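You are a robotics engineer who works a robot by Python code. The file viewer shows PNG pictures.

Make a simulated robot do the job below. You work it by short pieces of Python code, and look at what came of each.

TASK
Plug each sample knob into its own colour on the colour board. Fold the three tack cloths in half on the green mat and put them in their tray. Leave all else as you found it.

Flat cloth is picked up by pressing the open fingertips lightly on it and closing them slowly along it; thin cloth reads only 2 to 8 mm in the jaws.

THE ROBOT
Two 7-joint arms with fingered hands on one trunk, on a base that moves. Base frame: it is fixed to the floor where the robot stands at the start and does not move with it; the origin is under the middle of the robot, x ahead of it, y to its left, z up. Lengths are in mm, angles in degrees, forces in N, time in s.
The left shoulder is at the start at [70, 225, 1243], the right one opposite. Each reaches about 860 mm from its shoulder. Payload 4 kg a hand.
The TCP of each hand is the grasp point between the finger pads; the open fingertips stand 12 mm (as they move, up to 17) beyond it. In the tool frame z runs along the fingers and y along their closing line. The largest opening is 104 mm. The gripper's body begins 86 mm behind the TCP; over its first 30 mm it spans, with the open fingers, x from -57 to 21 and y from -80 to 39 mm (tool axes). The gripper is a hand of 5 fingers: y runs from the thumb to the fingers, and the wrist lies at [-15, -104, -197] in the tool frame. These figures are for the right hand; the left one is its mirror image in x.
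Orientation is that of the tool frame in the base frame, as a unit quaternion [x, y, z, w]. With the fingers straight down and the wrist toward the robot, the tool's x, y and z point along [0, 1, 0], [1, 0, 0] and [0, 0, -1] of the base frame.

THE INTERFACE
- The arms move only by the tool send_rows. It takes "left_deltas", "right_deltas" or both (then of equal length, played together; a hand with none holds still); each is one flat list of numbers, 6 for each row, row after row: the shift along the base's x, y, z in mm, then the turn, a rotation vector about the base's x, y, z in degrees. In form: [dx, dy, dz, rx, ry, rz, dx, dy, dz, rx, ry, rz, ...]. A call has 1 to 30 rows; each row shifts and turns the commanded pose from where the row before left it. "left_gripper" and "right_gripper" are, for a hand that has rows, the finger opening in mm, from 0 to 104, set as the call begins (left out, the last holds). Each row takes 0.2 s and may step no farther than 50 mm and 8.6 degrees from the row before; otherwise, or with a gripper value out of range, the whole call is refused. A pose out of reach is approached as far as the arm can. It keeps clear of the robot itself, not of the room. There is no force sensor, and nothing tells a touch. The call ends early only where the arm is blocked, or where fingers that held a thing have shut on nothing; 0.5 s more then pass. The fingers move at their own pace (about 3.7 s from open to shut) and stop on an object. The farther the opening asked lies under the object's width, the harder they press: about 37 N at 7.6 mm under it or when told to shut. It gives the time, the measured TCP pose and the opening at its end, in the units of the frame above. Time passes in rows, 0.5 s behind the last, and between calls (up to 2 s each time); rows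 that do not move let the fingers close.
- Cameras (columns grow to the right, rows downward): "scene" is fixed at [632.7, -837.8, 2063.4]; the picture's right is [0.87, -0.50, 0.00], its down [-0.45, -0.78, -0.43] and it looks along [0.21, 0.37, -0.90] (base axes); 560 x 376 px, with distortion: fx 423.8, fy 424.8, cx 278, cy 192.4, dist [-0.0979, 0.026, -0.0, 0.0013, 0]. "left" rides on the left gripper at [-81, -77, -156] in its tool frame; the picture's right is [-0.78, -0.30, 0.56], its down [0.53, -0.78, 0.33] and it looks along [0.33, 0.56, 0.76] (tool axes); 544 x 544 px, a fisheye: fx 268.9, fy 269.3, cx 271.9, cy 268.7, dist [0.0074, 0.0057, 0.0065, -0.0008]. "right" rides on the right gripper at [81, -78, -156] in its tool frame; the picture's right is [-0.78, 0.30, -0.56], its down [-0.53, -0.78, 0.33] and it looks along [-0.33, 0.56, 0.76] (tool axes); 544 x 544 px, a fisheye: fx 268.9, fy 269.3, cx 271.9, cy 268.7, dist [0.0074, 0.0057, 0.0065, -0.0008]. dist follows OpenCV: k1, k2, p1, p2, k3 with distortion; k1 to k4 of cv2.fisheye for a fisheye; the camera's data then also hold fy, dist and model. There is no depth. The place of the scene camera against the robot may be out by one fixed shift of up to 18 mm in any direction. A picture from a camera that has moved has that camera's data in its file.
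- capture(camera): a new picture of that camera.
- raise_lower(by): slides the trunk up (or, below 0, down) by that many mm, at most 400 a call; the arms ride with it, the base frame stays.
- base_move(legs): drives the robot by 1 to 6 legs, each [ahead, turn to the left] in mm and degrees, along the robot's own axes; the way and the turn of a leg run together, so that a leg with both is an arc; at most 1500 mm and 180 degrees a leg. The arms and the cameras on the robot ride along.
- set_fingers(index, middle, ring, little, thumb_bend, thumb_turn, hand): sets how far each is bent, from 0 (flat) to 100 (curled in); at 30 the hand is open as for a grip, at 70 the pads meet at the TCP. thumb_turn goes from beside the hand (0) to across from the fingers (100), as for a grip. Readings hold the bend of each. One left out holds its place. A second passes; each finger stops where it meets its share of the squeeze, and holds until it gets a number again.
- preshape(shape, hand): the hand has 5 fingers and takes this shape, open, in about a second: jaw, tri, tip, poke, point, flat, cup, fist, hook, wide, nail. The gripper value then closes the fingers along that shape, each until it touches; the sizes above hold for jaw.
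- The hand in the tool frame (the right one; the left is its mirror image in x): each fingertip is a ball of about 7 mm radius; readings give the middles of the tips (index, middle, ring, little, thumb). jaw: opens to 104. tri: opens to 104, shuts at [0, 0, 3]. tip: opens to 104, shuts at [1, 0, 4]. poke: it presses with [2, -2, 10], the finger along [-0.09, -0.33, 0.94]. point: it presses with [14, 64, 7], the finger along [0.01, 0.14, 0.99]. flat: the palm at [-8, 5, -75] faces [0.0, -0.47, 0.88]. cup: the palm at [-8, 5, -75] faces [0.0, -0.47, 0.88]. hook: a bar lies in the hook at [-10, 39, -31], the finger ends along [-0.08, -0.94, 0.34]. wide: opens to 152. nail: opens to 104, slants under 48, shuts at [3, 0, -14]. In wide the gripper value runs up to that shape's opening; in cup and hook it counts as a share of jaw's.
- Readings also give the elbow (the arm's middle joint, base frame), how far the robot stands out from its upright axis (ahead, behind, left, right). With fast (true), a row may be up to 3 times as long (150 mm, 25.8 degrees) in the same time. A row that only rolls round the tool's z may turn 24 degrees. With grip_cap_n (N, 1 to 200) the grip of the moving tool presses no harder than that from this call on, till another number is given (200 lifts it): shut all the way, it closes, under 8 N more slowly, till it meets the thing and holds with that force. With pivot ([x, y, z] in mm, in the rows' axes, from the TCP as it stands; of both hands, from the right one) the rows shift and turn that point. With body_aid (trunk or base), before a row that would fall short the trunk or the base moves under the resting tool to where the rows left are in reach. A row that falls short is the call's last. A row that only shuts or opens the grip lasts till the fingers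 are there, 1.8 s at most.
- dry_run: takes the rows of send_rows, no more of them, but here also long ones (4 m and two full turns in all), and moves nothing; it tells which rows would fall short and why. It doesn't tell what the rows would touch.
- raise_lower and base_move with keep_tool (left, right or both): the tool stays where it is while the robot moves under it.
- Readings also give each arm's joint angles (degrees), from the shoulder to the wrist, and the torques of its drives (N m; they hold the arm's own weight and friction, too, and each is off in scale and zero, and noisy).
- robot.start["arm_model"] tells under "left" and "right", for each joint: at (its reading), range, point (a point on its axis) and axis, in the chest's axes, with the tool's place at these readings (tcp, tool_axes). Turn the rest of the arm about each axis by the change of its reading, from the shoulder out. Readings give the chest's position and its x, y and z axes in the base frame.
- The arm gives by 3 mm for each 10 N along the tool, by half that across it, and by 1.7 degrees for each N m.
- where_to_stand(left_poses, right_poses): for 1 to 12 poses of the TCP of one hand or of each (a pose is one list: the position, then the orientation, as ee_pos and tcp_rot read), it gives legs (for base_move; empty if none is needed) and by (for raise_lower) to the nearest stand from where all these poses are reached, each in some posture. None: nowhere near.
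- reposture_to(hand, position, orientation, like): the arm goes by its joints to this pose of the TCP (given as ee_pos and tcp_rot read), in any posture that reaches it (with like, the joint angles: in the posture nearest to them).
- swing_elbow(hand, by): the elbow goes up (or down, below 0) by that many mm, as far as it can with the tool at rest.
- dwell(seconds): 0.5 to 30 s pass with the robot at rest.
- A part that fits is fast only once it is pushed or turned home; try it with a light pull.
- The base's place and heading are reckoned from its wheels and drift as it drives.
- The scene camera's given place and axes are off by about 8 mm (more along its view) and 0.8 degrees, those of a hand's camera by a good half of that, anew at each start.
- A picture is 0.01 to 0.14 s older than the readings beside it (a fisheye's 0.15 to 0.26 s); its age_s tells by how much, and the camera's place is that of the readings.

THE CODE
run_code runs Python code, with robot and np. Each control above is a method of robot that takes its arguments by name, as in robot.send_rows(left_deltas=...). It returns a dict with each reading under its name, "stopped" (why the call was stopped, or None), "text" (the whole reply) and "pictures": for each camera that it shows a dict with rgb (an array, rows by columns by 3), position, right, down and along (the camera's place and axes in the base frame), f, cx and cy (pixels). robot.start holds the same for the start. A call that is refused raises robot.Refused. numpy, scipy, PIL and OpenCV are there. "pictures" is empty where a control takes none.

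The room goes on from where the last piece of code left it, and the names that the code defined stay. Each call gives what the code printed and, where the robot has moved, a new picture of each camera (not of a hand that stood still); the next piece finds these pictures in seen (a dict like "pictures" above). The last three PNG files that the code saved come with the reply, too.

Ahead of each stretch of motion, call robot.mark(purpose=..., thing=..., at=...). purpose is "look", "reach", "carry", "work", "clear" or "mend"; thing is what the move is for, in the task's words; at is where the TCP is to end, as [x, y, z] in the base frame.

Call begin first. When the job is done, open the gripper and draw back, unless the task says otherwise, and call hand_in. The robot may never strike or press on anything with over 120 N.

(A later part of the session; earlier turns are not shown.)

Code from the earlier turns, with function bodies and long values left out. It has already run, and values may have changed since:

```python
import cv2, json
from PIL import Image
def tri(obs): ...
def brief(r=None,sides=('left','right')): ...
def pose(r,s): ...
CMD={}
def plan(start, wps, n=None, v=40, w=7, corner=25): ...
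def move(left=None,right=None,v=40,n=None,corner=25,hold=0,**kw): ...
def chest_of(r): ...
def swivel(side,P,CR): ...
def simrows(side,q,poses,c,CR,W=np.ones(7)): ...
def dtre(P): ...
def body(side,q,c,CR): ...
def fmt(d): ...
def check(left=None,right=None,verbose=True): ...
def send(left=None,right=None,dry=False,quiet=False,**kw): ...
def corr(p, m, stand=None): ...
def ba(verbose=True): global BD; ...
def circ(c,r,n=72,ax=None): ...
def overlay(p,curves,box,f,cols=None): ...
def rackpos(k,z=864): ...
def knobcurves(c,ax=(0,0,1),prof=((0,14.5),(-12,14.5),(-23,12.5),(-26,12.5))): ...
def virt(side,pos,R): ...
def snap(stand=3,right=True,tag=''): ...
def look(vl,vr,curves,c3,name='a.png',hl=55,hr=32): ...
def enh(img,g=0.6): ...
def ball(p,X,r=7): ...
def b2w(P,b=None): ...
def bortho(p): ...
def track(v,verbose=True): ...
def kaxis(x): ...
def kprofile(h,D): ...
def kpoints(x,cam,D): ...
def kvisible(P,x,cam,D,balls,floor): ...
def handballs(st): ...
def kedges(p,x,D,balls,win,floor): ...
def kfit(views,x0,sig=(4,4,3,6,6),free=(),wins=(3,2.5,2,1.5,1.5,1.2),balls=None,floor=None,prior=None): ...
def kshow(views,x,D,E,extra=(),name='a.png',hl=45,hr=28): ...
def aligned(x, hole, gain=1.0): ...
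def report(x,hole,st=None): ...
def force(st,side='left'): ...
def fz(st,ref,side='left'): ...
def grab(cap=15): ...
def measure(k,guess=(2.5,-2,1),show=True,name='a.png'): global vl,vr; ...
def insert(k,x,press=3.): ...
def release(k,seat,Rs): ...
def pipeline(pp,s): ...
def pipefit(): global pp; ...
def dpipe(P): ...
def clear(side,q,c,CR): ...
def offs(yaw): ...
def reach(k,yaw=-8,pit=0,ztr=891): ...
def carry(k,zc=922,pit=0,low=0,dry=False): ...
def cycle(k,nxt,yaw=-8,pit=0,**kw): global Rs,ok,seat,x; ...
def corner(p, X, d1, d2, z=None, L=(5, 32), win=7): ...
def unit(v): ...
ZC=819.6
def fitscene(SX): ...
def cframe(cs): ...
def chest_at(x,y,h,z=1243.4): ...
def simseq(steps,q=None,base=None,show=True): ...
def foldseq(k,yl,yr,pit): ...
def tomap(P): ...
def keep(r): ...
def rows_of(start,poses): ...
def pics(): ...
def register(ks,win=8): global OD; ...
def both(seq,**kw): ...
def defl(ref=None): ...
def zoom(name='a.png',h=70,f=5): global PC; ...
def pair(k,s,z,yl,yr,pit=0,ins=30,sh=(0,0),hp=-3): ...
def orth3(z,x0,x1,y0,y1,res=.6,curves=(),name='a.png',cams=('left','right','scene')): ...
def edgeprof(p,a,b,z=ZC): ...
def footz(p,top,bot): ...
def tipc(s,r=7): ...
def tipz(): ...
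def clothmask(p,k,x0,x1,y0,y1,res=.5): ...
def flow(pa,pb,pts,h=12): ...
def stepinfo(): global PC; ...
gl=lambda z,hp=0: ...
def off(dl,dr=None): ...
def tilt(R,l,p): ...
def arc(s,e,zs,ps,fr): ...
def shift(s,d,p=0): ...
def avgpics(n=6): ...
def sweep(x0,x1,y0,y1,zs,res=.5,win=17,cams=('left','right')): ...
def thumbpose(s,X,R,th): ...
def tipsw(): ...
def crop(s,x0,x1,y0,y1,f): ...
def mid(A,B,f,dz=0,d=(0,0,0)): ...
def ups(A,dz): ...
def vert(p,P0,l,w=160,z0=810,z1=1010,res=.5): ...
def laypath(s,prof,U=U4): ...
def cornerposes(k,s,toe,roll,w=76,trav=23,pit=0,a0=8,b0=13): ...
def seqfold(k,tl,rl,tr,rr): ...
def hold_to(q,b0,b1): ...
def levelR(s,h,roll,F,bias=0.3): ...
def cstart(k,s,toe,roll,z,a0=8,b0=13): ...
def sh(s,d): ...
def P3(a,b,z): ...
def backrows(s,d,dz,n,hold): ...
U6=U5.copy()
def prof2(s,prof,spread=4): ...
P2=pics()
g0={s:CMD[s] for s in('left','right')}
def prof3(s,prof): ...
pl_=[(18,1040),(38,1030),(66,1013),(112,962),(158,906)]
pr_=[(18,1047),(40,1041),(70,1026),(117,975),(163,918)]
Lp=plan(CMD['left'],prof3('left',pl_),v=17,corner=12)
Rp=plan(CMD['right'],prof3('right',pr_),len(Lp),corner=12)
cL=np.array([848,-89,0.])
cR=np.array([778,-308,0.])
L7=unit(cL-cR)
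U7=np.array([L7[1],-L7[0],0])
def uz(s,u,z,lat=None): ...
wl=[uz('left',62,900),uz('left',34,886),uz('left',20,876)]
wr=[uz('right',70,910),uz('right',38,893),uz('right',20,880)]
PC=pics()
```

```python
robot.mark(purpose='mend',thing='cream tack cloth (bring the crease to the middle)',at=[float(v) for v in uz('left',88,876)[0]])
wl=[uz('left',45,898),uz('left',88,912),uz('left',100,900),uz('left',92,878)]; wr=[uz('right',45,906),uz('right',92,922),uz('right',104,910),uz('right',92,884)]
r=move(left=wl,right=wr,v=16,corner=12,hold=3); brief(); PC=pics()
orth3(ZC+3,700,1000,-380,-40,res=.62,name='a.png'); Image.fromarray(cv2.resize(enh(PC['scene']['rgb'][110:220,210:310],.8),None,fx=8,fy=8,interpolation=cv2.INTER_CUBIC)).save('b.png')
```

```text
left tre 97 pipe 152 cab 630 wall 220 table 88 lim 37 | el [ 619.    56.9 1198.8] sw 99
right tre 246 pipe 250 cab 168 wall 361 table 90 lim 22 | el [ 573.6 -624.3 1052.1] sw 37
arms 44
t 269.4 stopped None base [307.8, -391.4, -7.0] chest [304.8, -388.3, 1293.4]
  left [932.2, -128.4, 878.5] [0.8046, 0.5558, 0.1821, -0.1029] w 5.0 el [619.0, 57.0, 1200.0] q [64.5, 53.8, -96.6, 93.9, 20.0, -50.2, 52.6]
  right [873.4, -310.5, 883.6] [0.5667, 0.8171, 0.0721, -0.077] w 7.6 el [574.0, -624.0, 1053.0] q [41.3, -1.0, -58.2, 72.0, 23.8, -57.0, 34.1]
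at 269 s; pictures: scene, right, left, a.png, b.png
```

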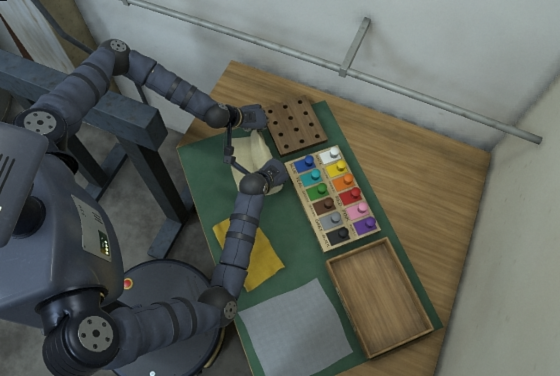

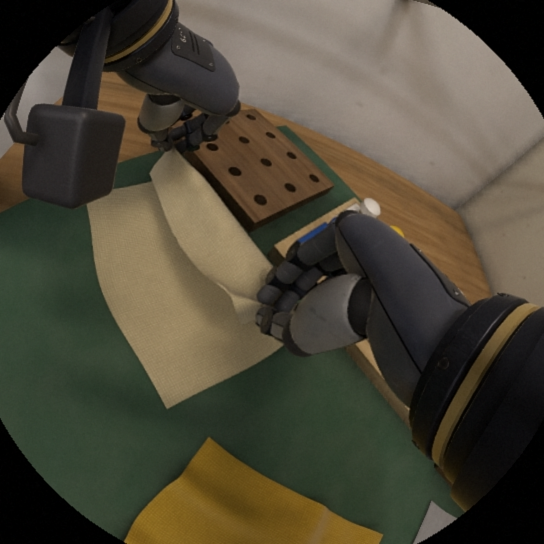

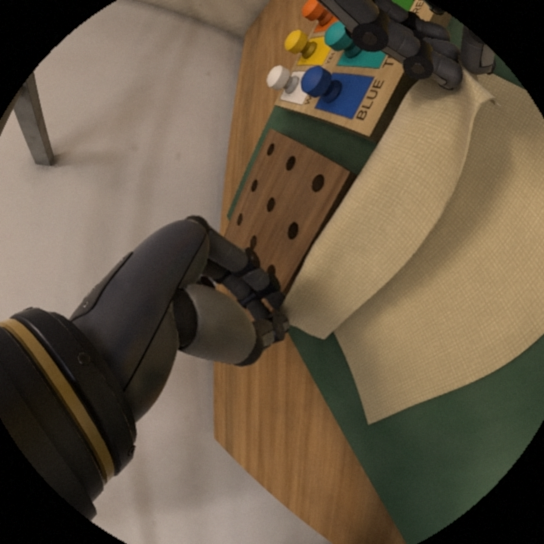

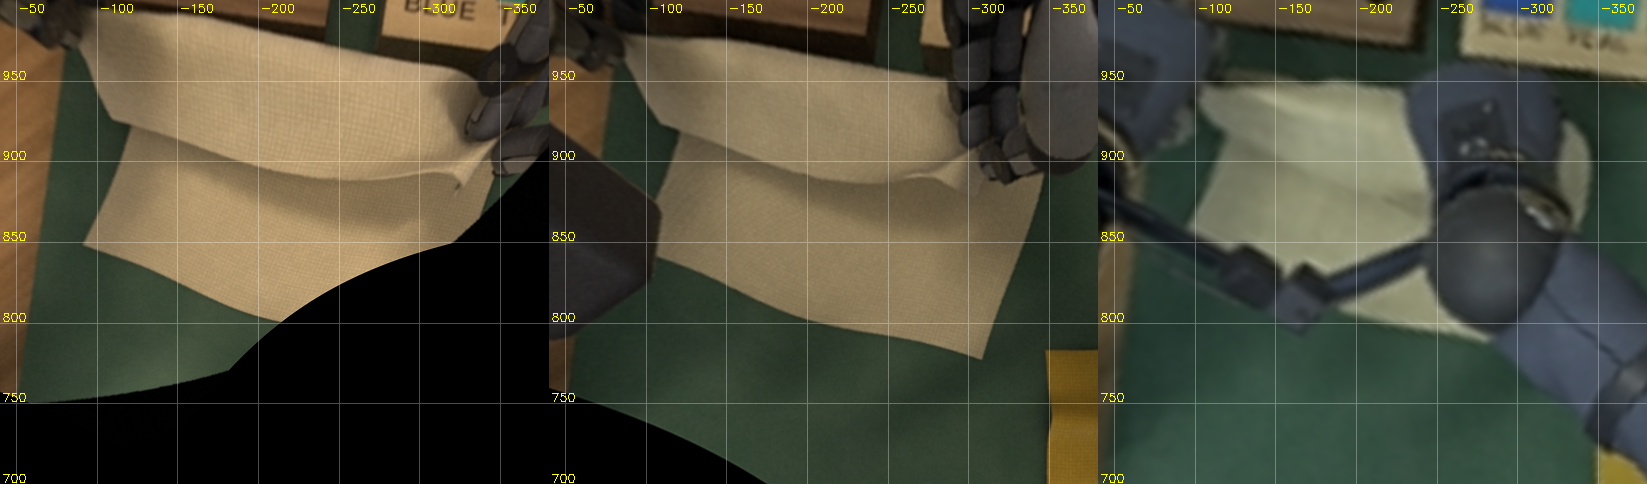

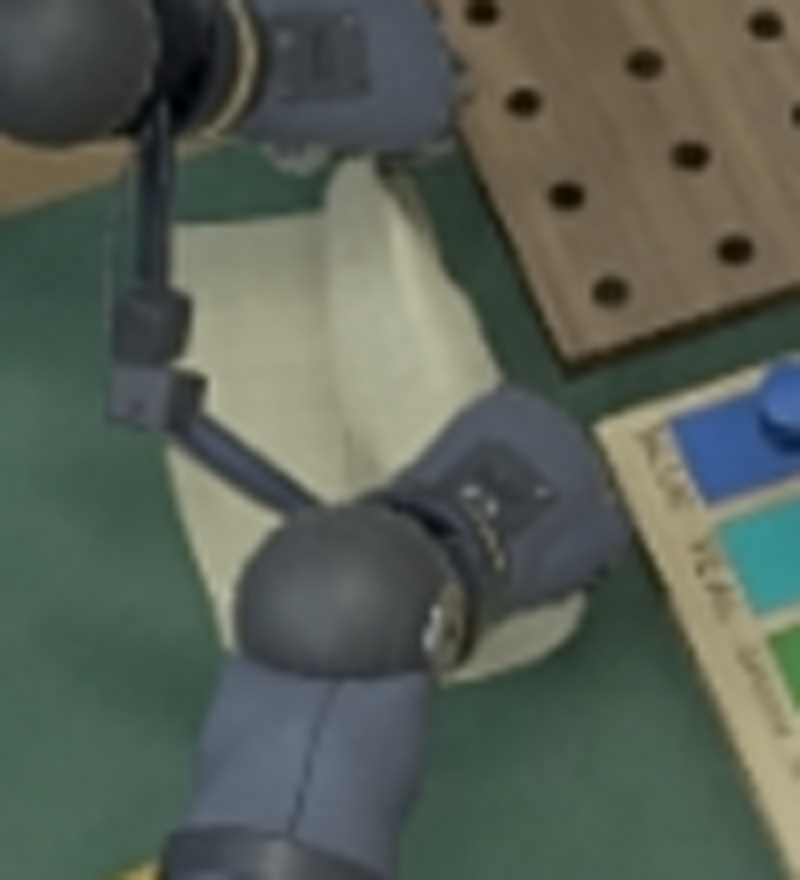

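```python
PC=avgpics(6)
A=cv2.resize(enh(PC['left']['rgb'][240:440,240:440],.8),None,fx=5,fy=5,interpolation=cv2.INTER_CUBIC); B=cv2.resize(enh(PC['right']['rgb'][110:310,70:270],.8),None,fx=5,fy=5,interpolation=cv2.INTER_CUBIC)
Image.fromarray(np.hstack([A,B])).save('a.png')
X,e=tri([(PC['left'],(326,337)),(PC['right'],(150,172))]); print(X,e,(X-cL)@U7, np.linalg.norm(X-CMD['left'][0]))
X,e=tri([(PC['left'],(285,312)),(PC['right'],(171,151))]); print(X,e,(X-cL)@U7); tipsw()
```

```text
[ 911.  -126.4  843.6] [array([-0.9, -0.2]), array([-0.3,  0.6])] 71.37325938132825 40.29210547738388
[ 925.9 -137.6  875.8] [array([ 1.2, -0.4]), array([-0. , -0.9])] 89.04154492319775
left [[939.4, -135.8, 872.7], [942.6, -119.7, 880.2], [945.6, -106.4, 889.6], [949.0, -99.0, 907.5], [926.6, -125.9, 877.6]]
right [[879.2, -301.2, 882.9], [886.5, -316.1, 878.2], [896.7, -329.0, 878.6], [895.4, -348.9, 886.1], [867.7, -311.9, 881.5]]
at 269 s; pictures: a.png
```

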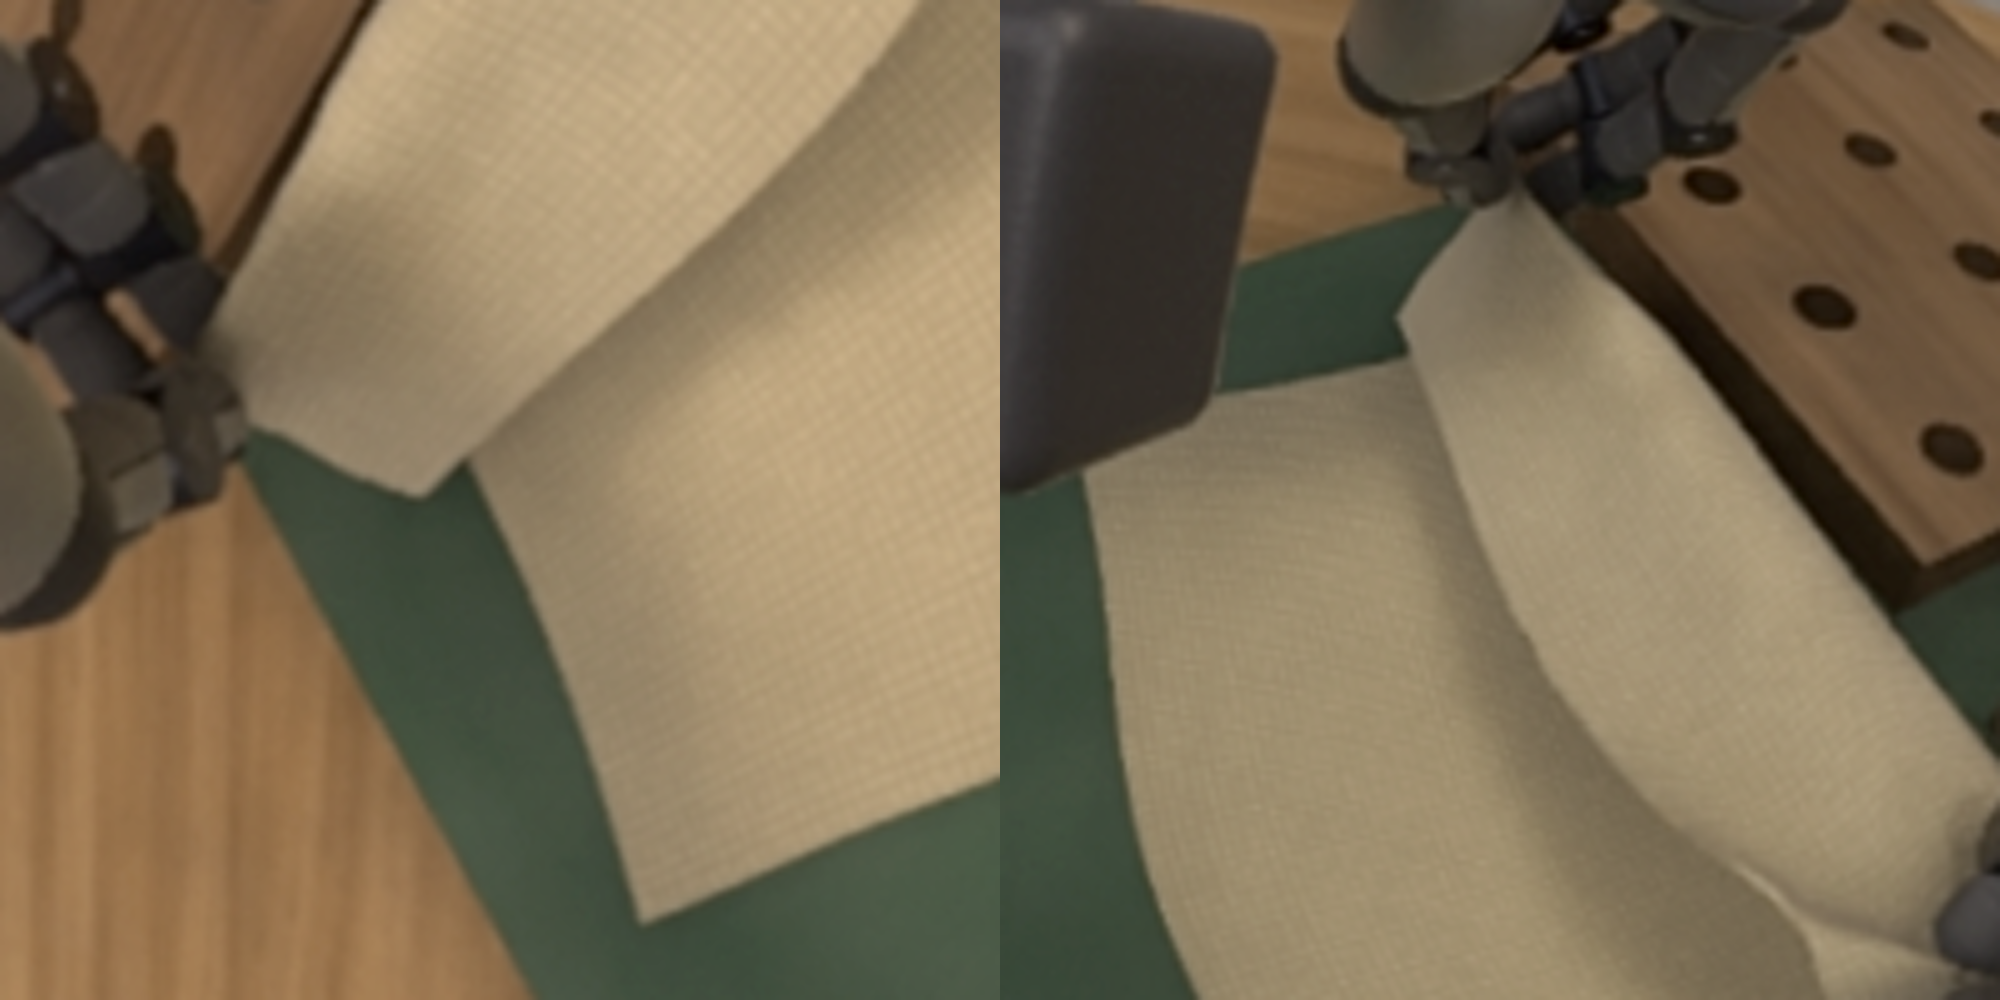

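```python
def curve3(pa,ca,pb,cb):
    from scipy.interpolate import interp1d
    cb=np.array(cb,float); t=np.linspace(0,len(cb)-1,300); C=np.c_[np.interp(t,range(len(cb)),cb[:,0]),np.interp(t,range(len(cb)),cb[:,1])]
    for a_ in ca:
        best=min((tri([(pa,a_),(pb,c_)]) for c_ in C),key=lambda o:np.abs(o[1]).sum()); X=best[0]; print(X.round(),'u',round((X-cL)@U7),np.abs(best[1]).sum().round(1))
ca=[(240+x/5,240+y/5) for x,y in [(520,415),(640,305),(760,190),(865,75),(915,0)]]
cb=[(70+(x-1000)/5,110+y/5) for x,y in [(1398,318),(1430,420),(1470,530),(1525,635),(1590,735),(1670,820),(1740,870),(1800,925)]]
curve3(PC['left'],ca,PC['right'],cb)
```

```text
[ 900. -148.  848.] u 68 0.1
[ 885. -176.  860.] u 62 0.1
[ 874. -197.  869.] u 58 0.1
[ 871. -212.  867.] u 59 0.0
[ 864. -221.  878.] u 55 0.0
at 269 s; pictures: none, as the robot has not moved
```

```python
robot.mark(purpose='work',thing='cream tack cloth (fold in half)',at=[float(v) for v in uz('left',50,864)[0]])
wl=[uz('left',82,869),uz('left',50,864)]; wr=[uz('right',80,876),uz('right',44,871)]
r=move(left=wl,right=wr,n=6,corner=8,hold=3,quiet=True); brief(); PC=pics()
orth3(ZC+3,700,1000,-380,-40,res=.62,name='a.png'); zoom('b.png',h=130,f=2.5)
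```

```text
t 271.2 stopped None base [307.8, -391.4, -7.0] chest [305.0, -388.3, 1293.4]
  left [892.1, -115.8, 864.4] [0.8046, 0.5558, 0.1821, -0.1029] w 5.0 el [595.0, 76.0, 1197.0] q [60.1, 58.4, -96.3, 100.5, 13.9, -51.5, 57.0]
  right [828.2, -296.2, 870.9] [0.5663, 0.8175, 0.072, -0.0759] w 7.6 el [549.0, -626.0, 1031.0] q [35.7, 0.0, -60.2, 79.7, 17.6, -59.7, 39.0]
at 271 s; pictures: scene, right, left, a.png, b.png
```

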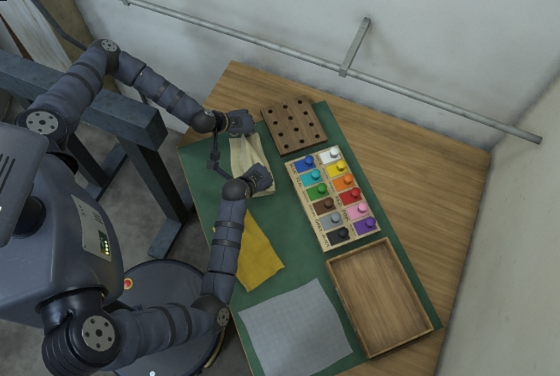

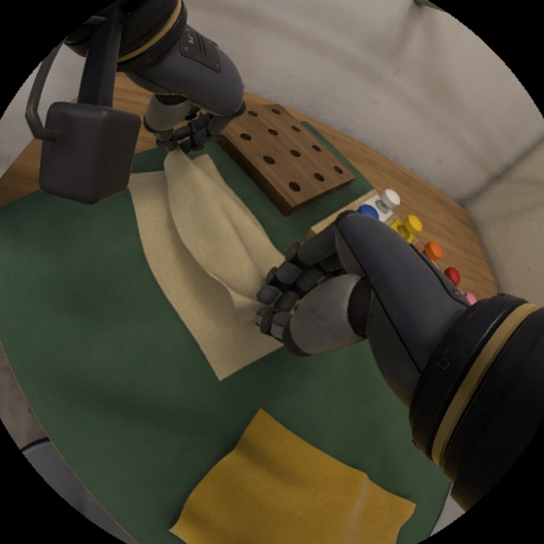

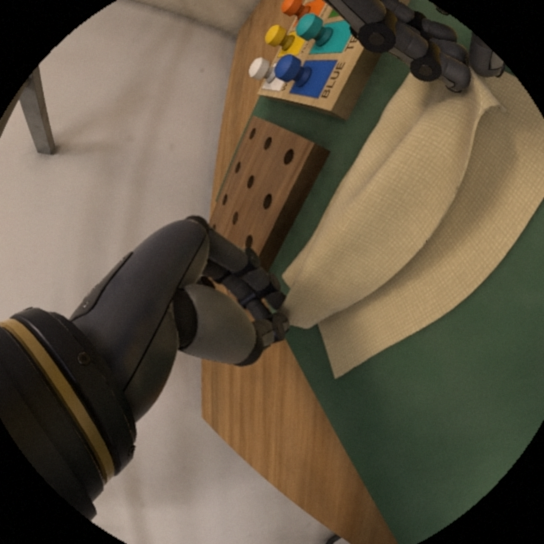

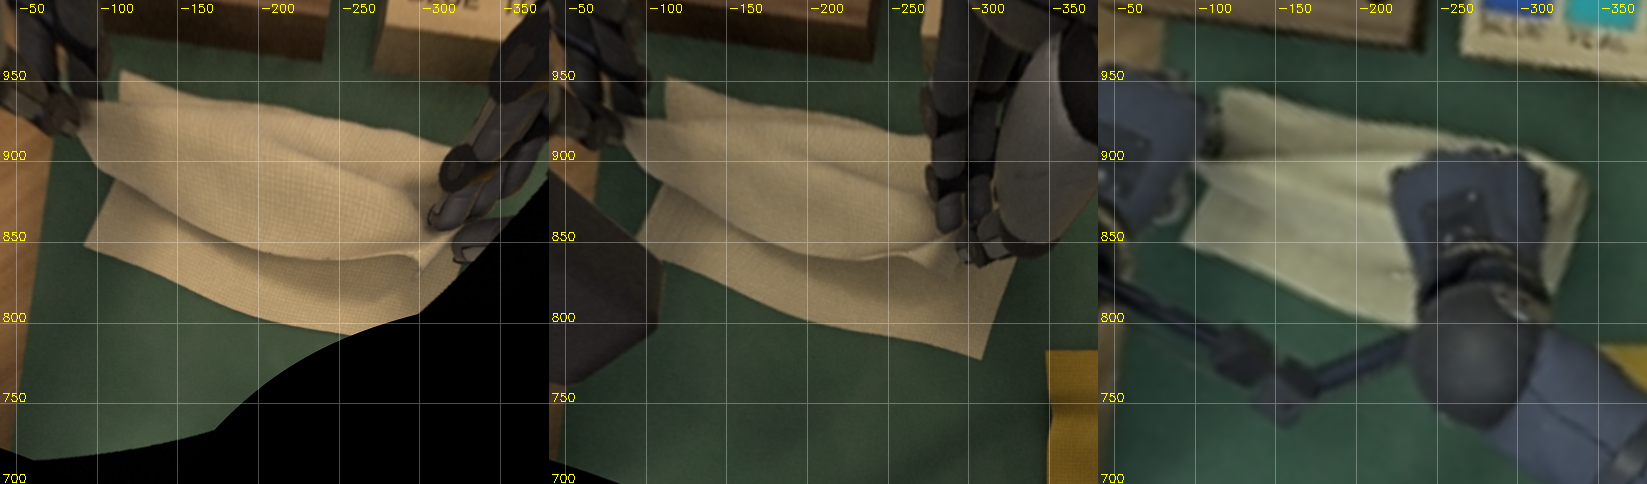

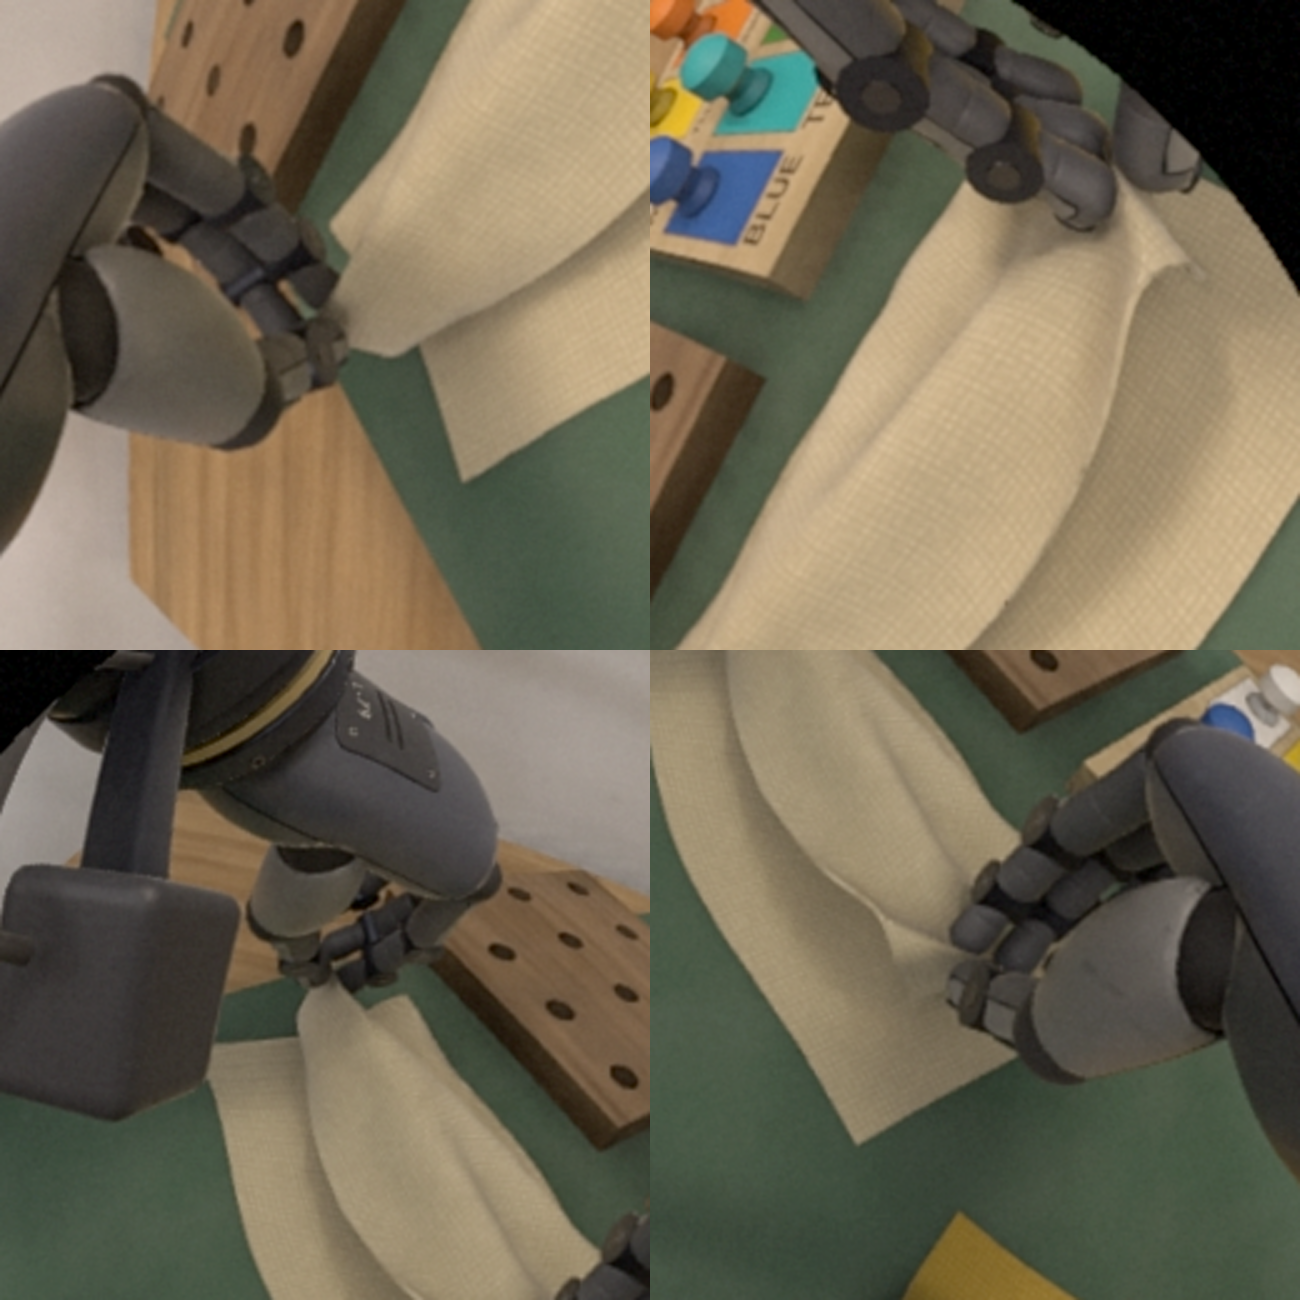

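```python
robot.mark(purpose='mend',thing='cream tack cloth (even up the crease, lay the hem out)',at=[float(v) for v in uz('left',114,840)[0]])
wl=[uz('left',72,888),uz('left',112,905),uz('left',122,893),uz('left',114,877),uz('left',92,875)]
wr=[uz('right',58,886),uz('right',82,900),uz('right',88,892),uz('right',84,881),uz('right',68,878)]
r=move(left=wl,right=wr,v=17,corner=10,hold=2); brief(); PC=pics()
orth3(ZC+3,700,1020,-380,-40,res=.62,name='a.png'); zoom('b.png',h=130,f=2.5)
```

```text
left tre 98 pipe 147 cab 630 wall 208 table 80 lim 44 | el [ 618.4   56.2 1196. ] sw 98
right tre 258 pipe 270 cab 170 wall 369 table 80 lim 22 | el [ 560.9 -625.9 1041.1] sw 36
arms 41
t 273.9 stopped None base [307.8, -391.4, -7.0] chest [304.8, -388.3, 1293.5]
  left [931.7, -128.5, 875.1] [0.8046, 0.5558, 0.1821, -0.1029] w 5.0 el [618.0, 57.0, 1197.0] q [63.3, 53.6, -95.6, 93.6, 19.5, -50.2, 52.4]
  right [851.2, -303.7, 877.6] [0.5663, 0.8175, 0.072, -0.0759] w 7.6 el [562.0, -627.0, 1042.0] q [38.7, -0.3, -59.4, 76.1, 20.9, -58.4, 36.9]
at 274 s; pictures: scene, right, left, a.png, b.png
```

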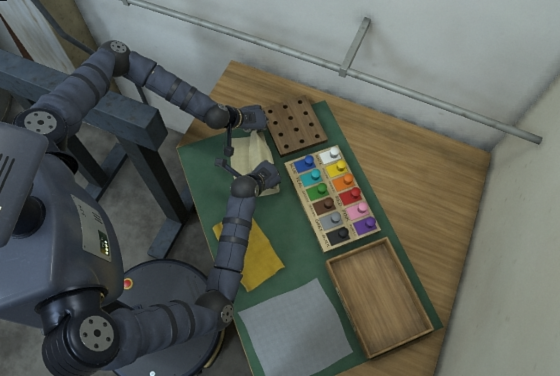

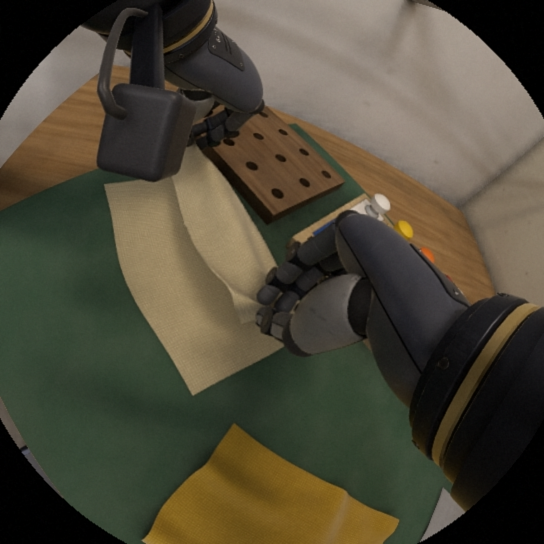

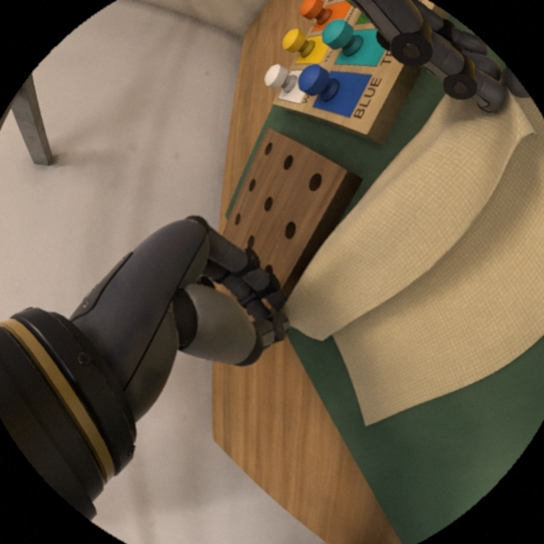

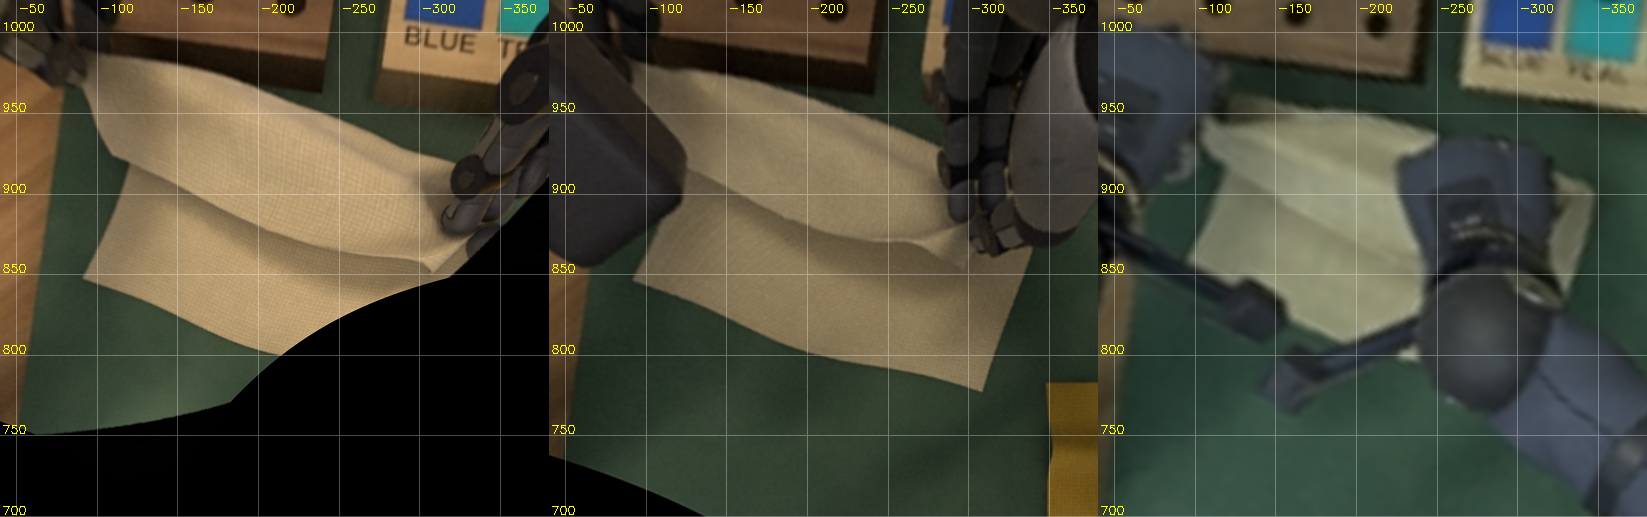

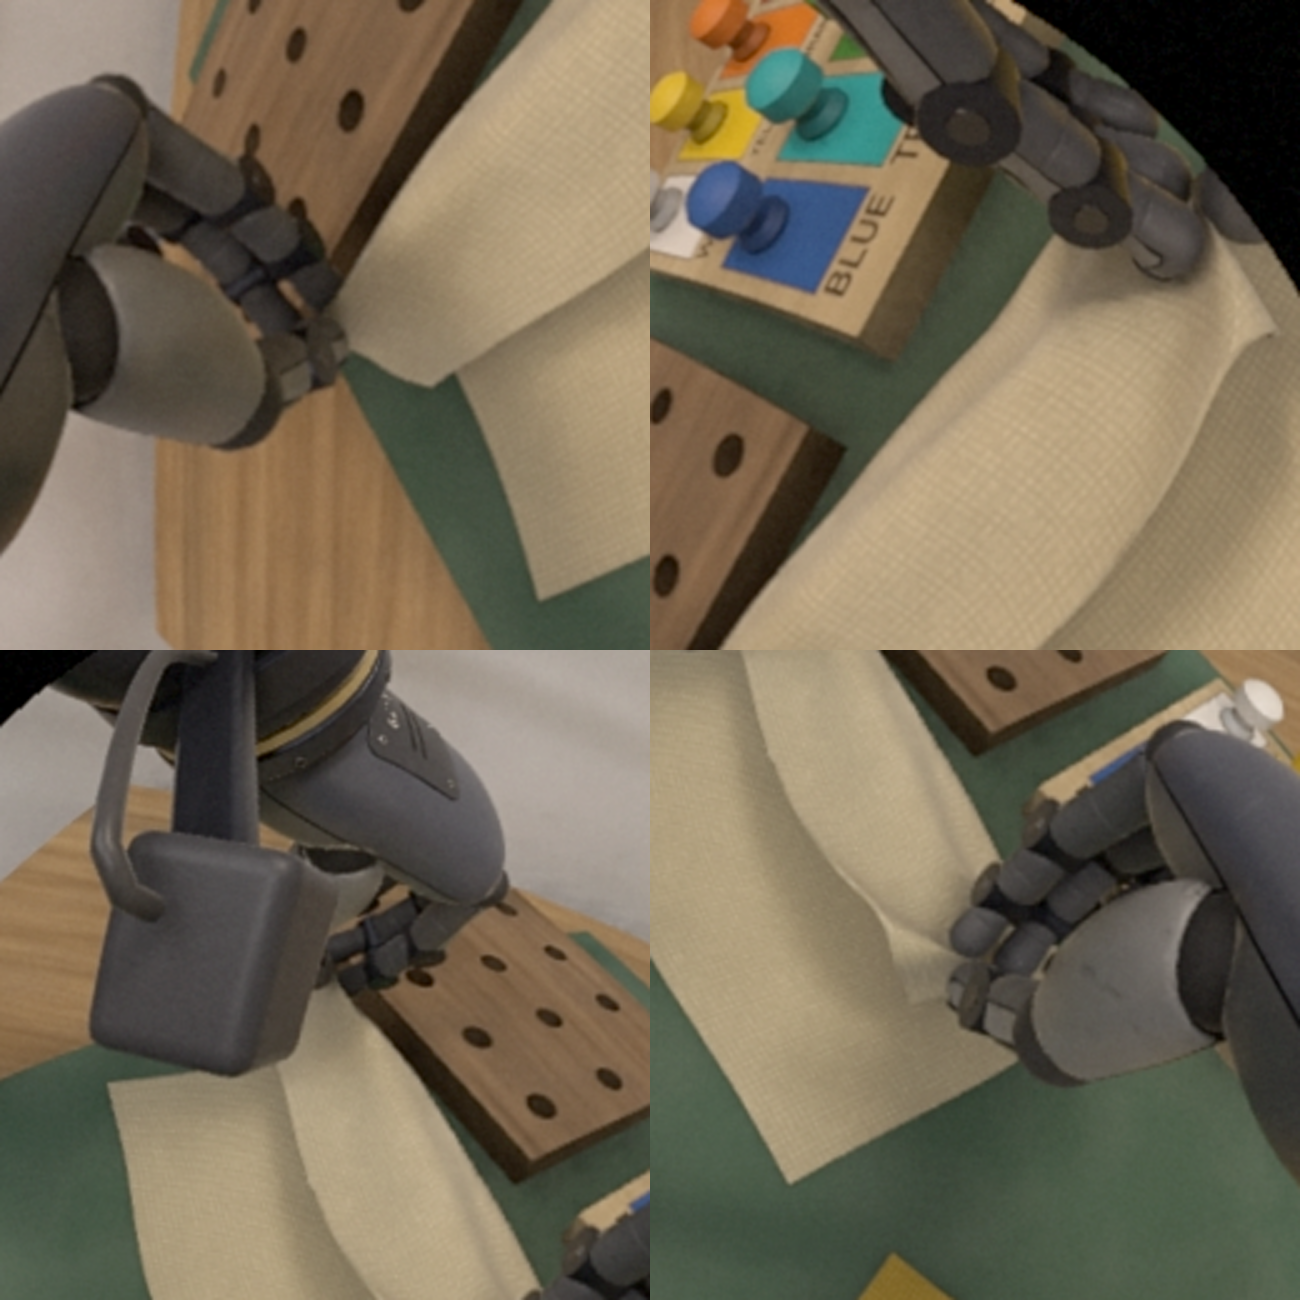

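```python
robot.mark(purpose='work',thing='cream tack cloth (fold in half)',at=[float(v) for v in uz('left',114,841)[0]])
wl=[uz('left',97,865),uz('left',109,851),uz('left',115,841)]; wr=[uz('right',73,866),uz('right',86,852),uz('right',92,842)]
r=move(left=wl,right=wr,n=6,corner=6,hold=2,quiet=True); brief(); tipsw(); PC=pics()
orth3(ZC+3,700,1020,-380,-40,res=.62,name='a.png'); zoom('b.png',h=130,f=2.5)
```

```text
t 275.9 stopped None base [307.8, -391.4, -7.0] chest [304.9, -388.3, 1294.1]
  left [954.1, -135.5, 841.4] [0.8046, 0.5558, 0.1821, -0.1029] w 5.0 el [634.0, 31.0, 1180.0] q [61.7, 47.7, -96.8, 83.5, 18.3, -45.5, 53.8]
  right [874.2, -310.7, 842.1] [0.5663, 0.8175, 0.072, -0.0759] w 7.6 el [575.0, -623.0, 1054.0] q [41.7, -1.0, -63.2, 65.3, 24.9, -49.2, 35.9]
left [[961.3, -142.9, 835.6], [964.5, -126.8, 843.1], [967.5, -113.5, 852.5], [970.9, -106.1, 870.4], [948.5, -133.0, 840.5]]
right [[880.0, -301.3, 841.4], [887.4, -316.3, 836.8], [897.6, -329.1, 837.1], [896.3, -349.0, 844.7], [868.5, -312.1, 840.0]]
at 276 s; pictures: scene, right, left, a.png, b.png
```

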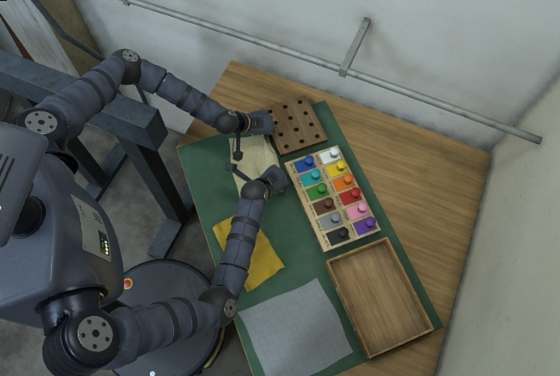

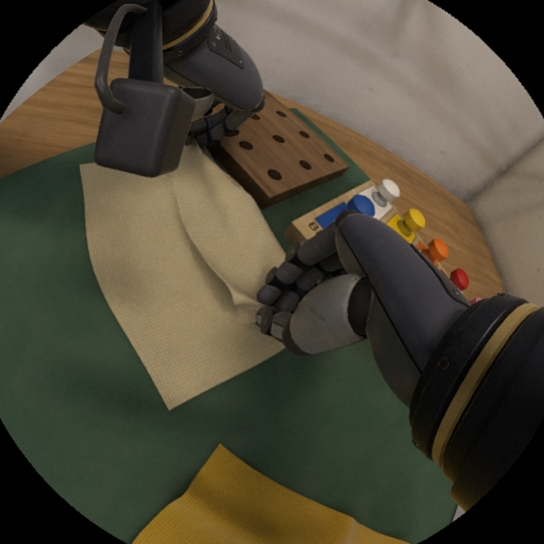

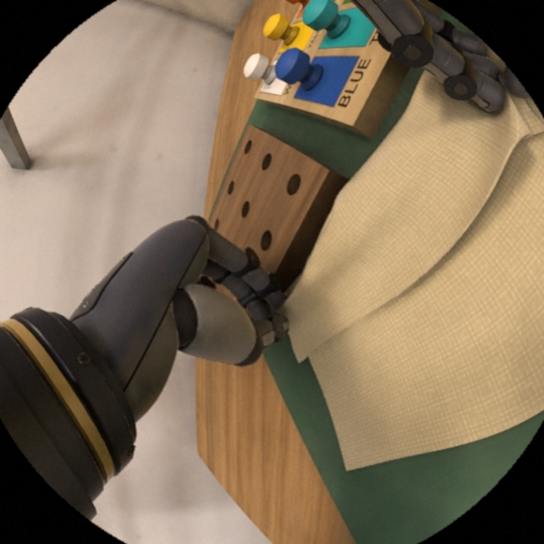

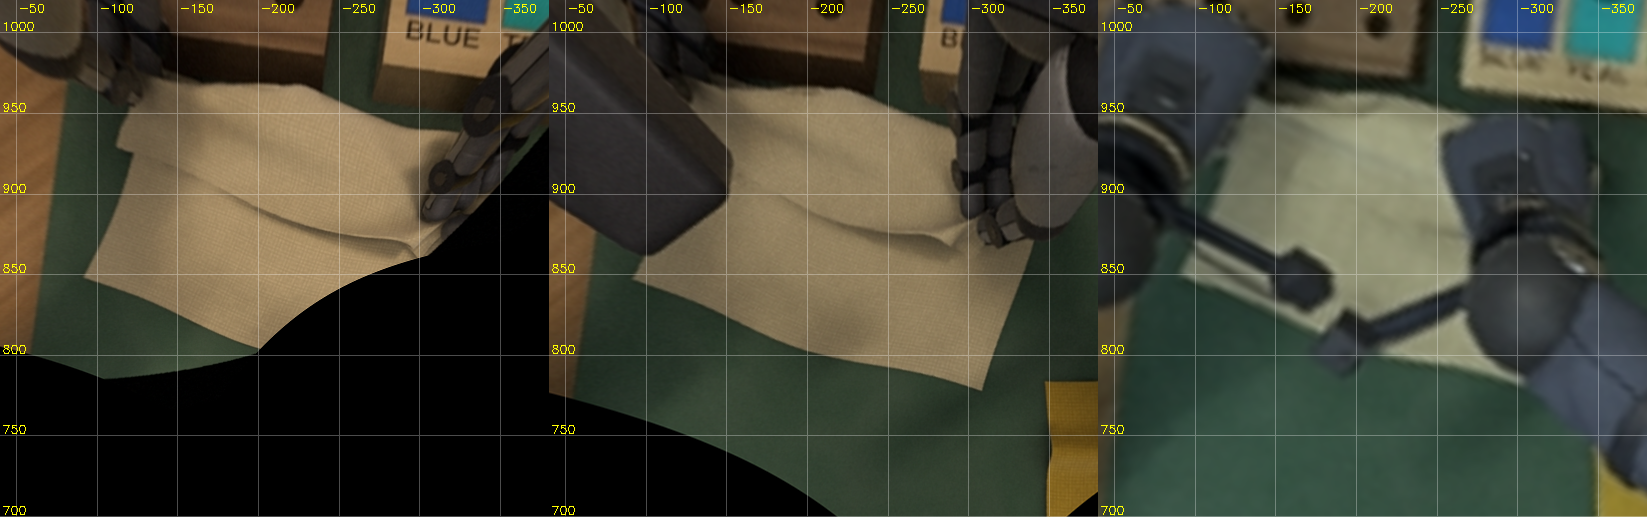

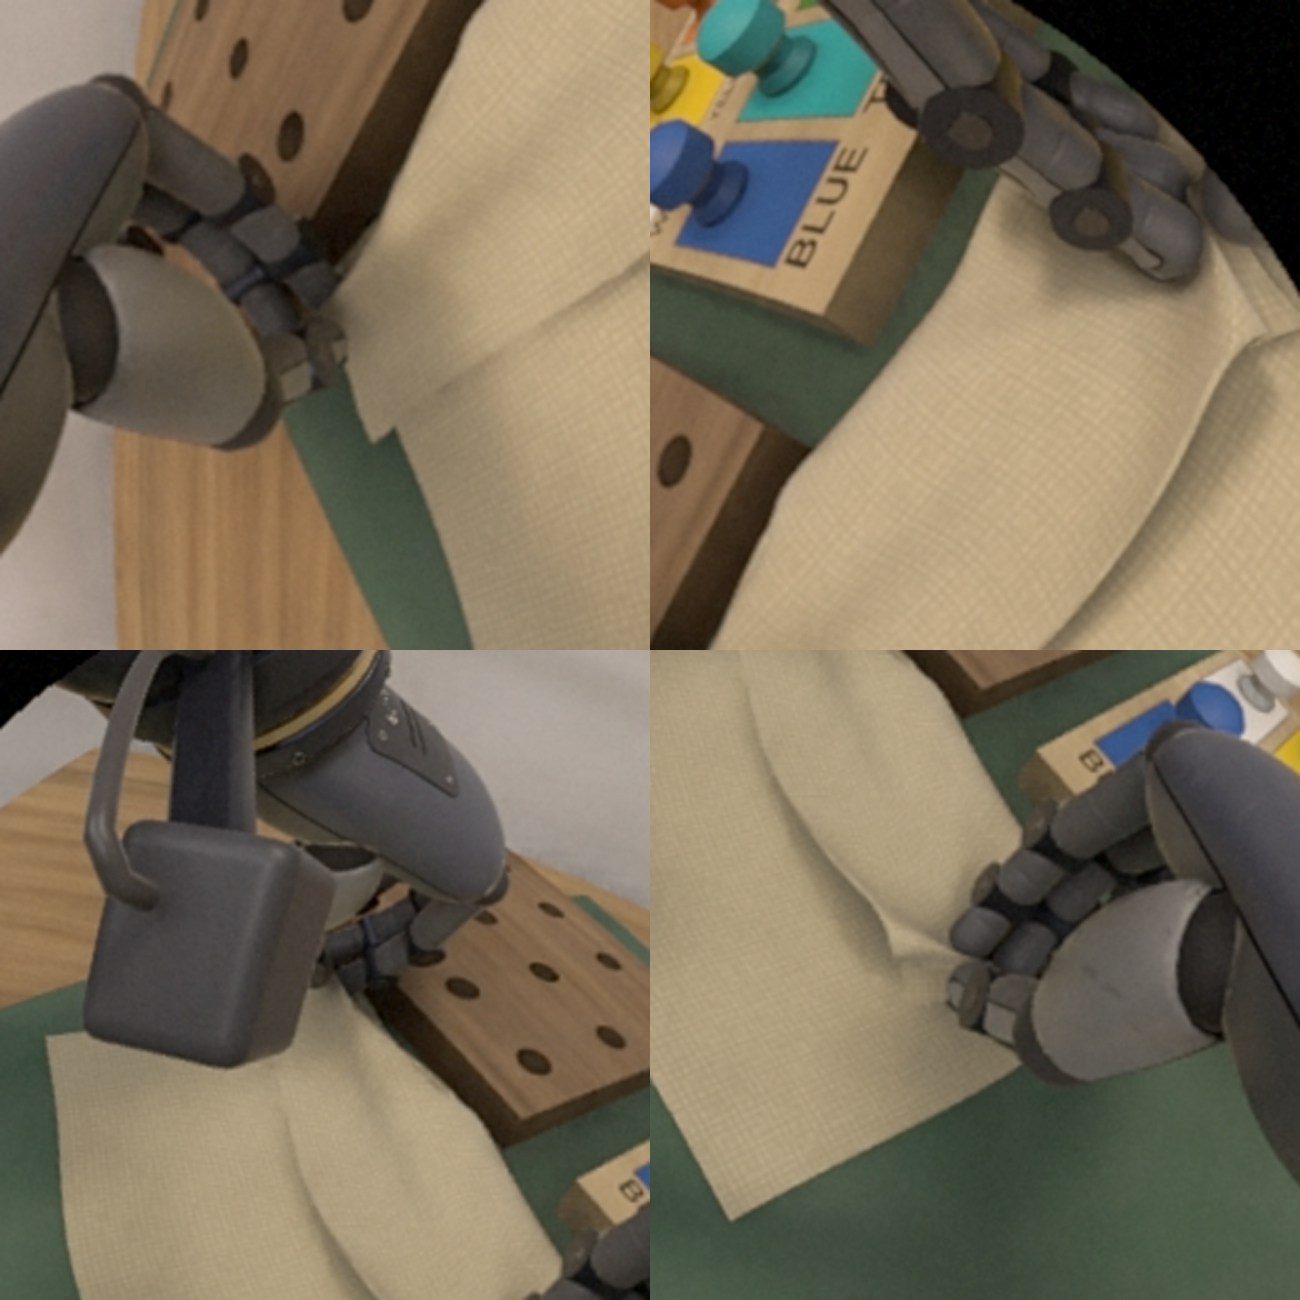

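```python
def uzp(s,u,z,lat): return (cL-L7*lat if s=='left' else cR+L7*lat)+U7*u+[0,0,z]
RD={s:tilt(CMD[s][1],L7[:2],17) for s in('left','right')}
a=thumbpose('left',uzp('left',96,841,14),RD['left'],[0,-25,3]); b=thumbpose('right',uzp('right',84,842,24),RD['right'],[0,-25,3])
robot.mark(purpose='work',thing='cream tack cloth (draw the upper edge onto the lower one)',at=[float(v) for v in a[0]-U7*82])
Lp=[CMD['left']]+plan(CMD['left'],[a],4); Rp=[CMD['right']]+plan(CMD['right'],[b],4)
r=send(Lp+[a],Rp+[b],lg=34,rg=34); brief(); tipsw(); PC=pics()
orth3(ZC+3,700,1020,-380,-40,res=.62,name='a.png'); zoom('b.png',h=130,f=2.5)
```

```text
left tre 60 pipe 169 cab 630 wall 210 table 51 lim 50 | el [ 602.4   48.  1153.1] sw 96
right tre 245 pipe 282 cab 173 wall 358 table 48 lim 21 | el [ 557.5 -616.6 1039. ] sw 40
arms 35
t 278.3 stopped None base [307.9, -391.4, -7.0] chest [304.7, -388.4, 1293.9]
  left [956.2, -139.9, 852.2] [0.7762, 0.5705, 0.268, 0.0131] w 33.8 el [601.0, 49.0, 1153.0] q [50.5, 51.1, -88.8, 88.5, -12.9, -45.2, 76.2]
  right [887.5, -301.2, 851.2] [0.5545, 0.8219, 0.115, 0.0621] w 34.9 el [563.0, -619.0, 1043.0] q [39.2, -1.4, -67.8, 68.8, 1.0, -45.4, 47.4]
left [[978.6, -152.6, 854.8], [981.1, -137.6, 861.3], [983.1, -123.0, 870.4], [982.1, -115.1, 887.9], [935.3, -130.3, 841.6]]
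right [[907.5, -286.7, 854.0], [914.1, -301.7, 853.2], [919.9, -318.1, 856.3], [923.5, -332.3, 868.8], [865.5, -309.4, 841.8]]
at 278 s; pictures: scene, right, left, a.png, b.png
```

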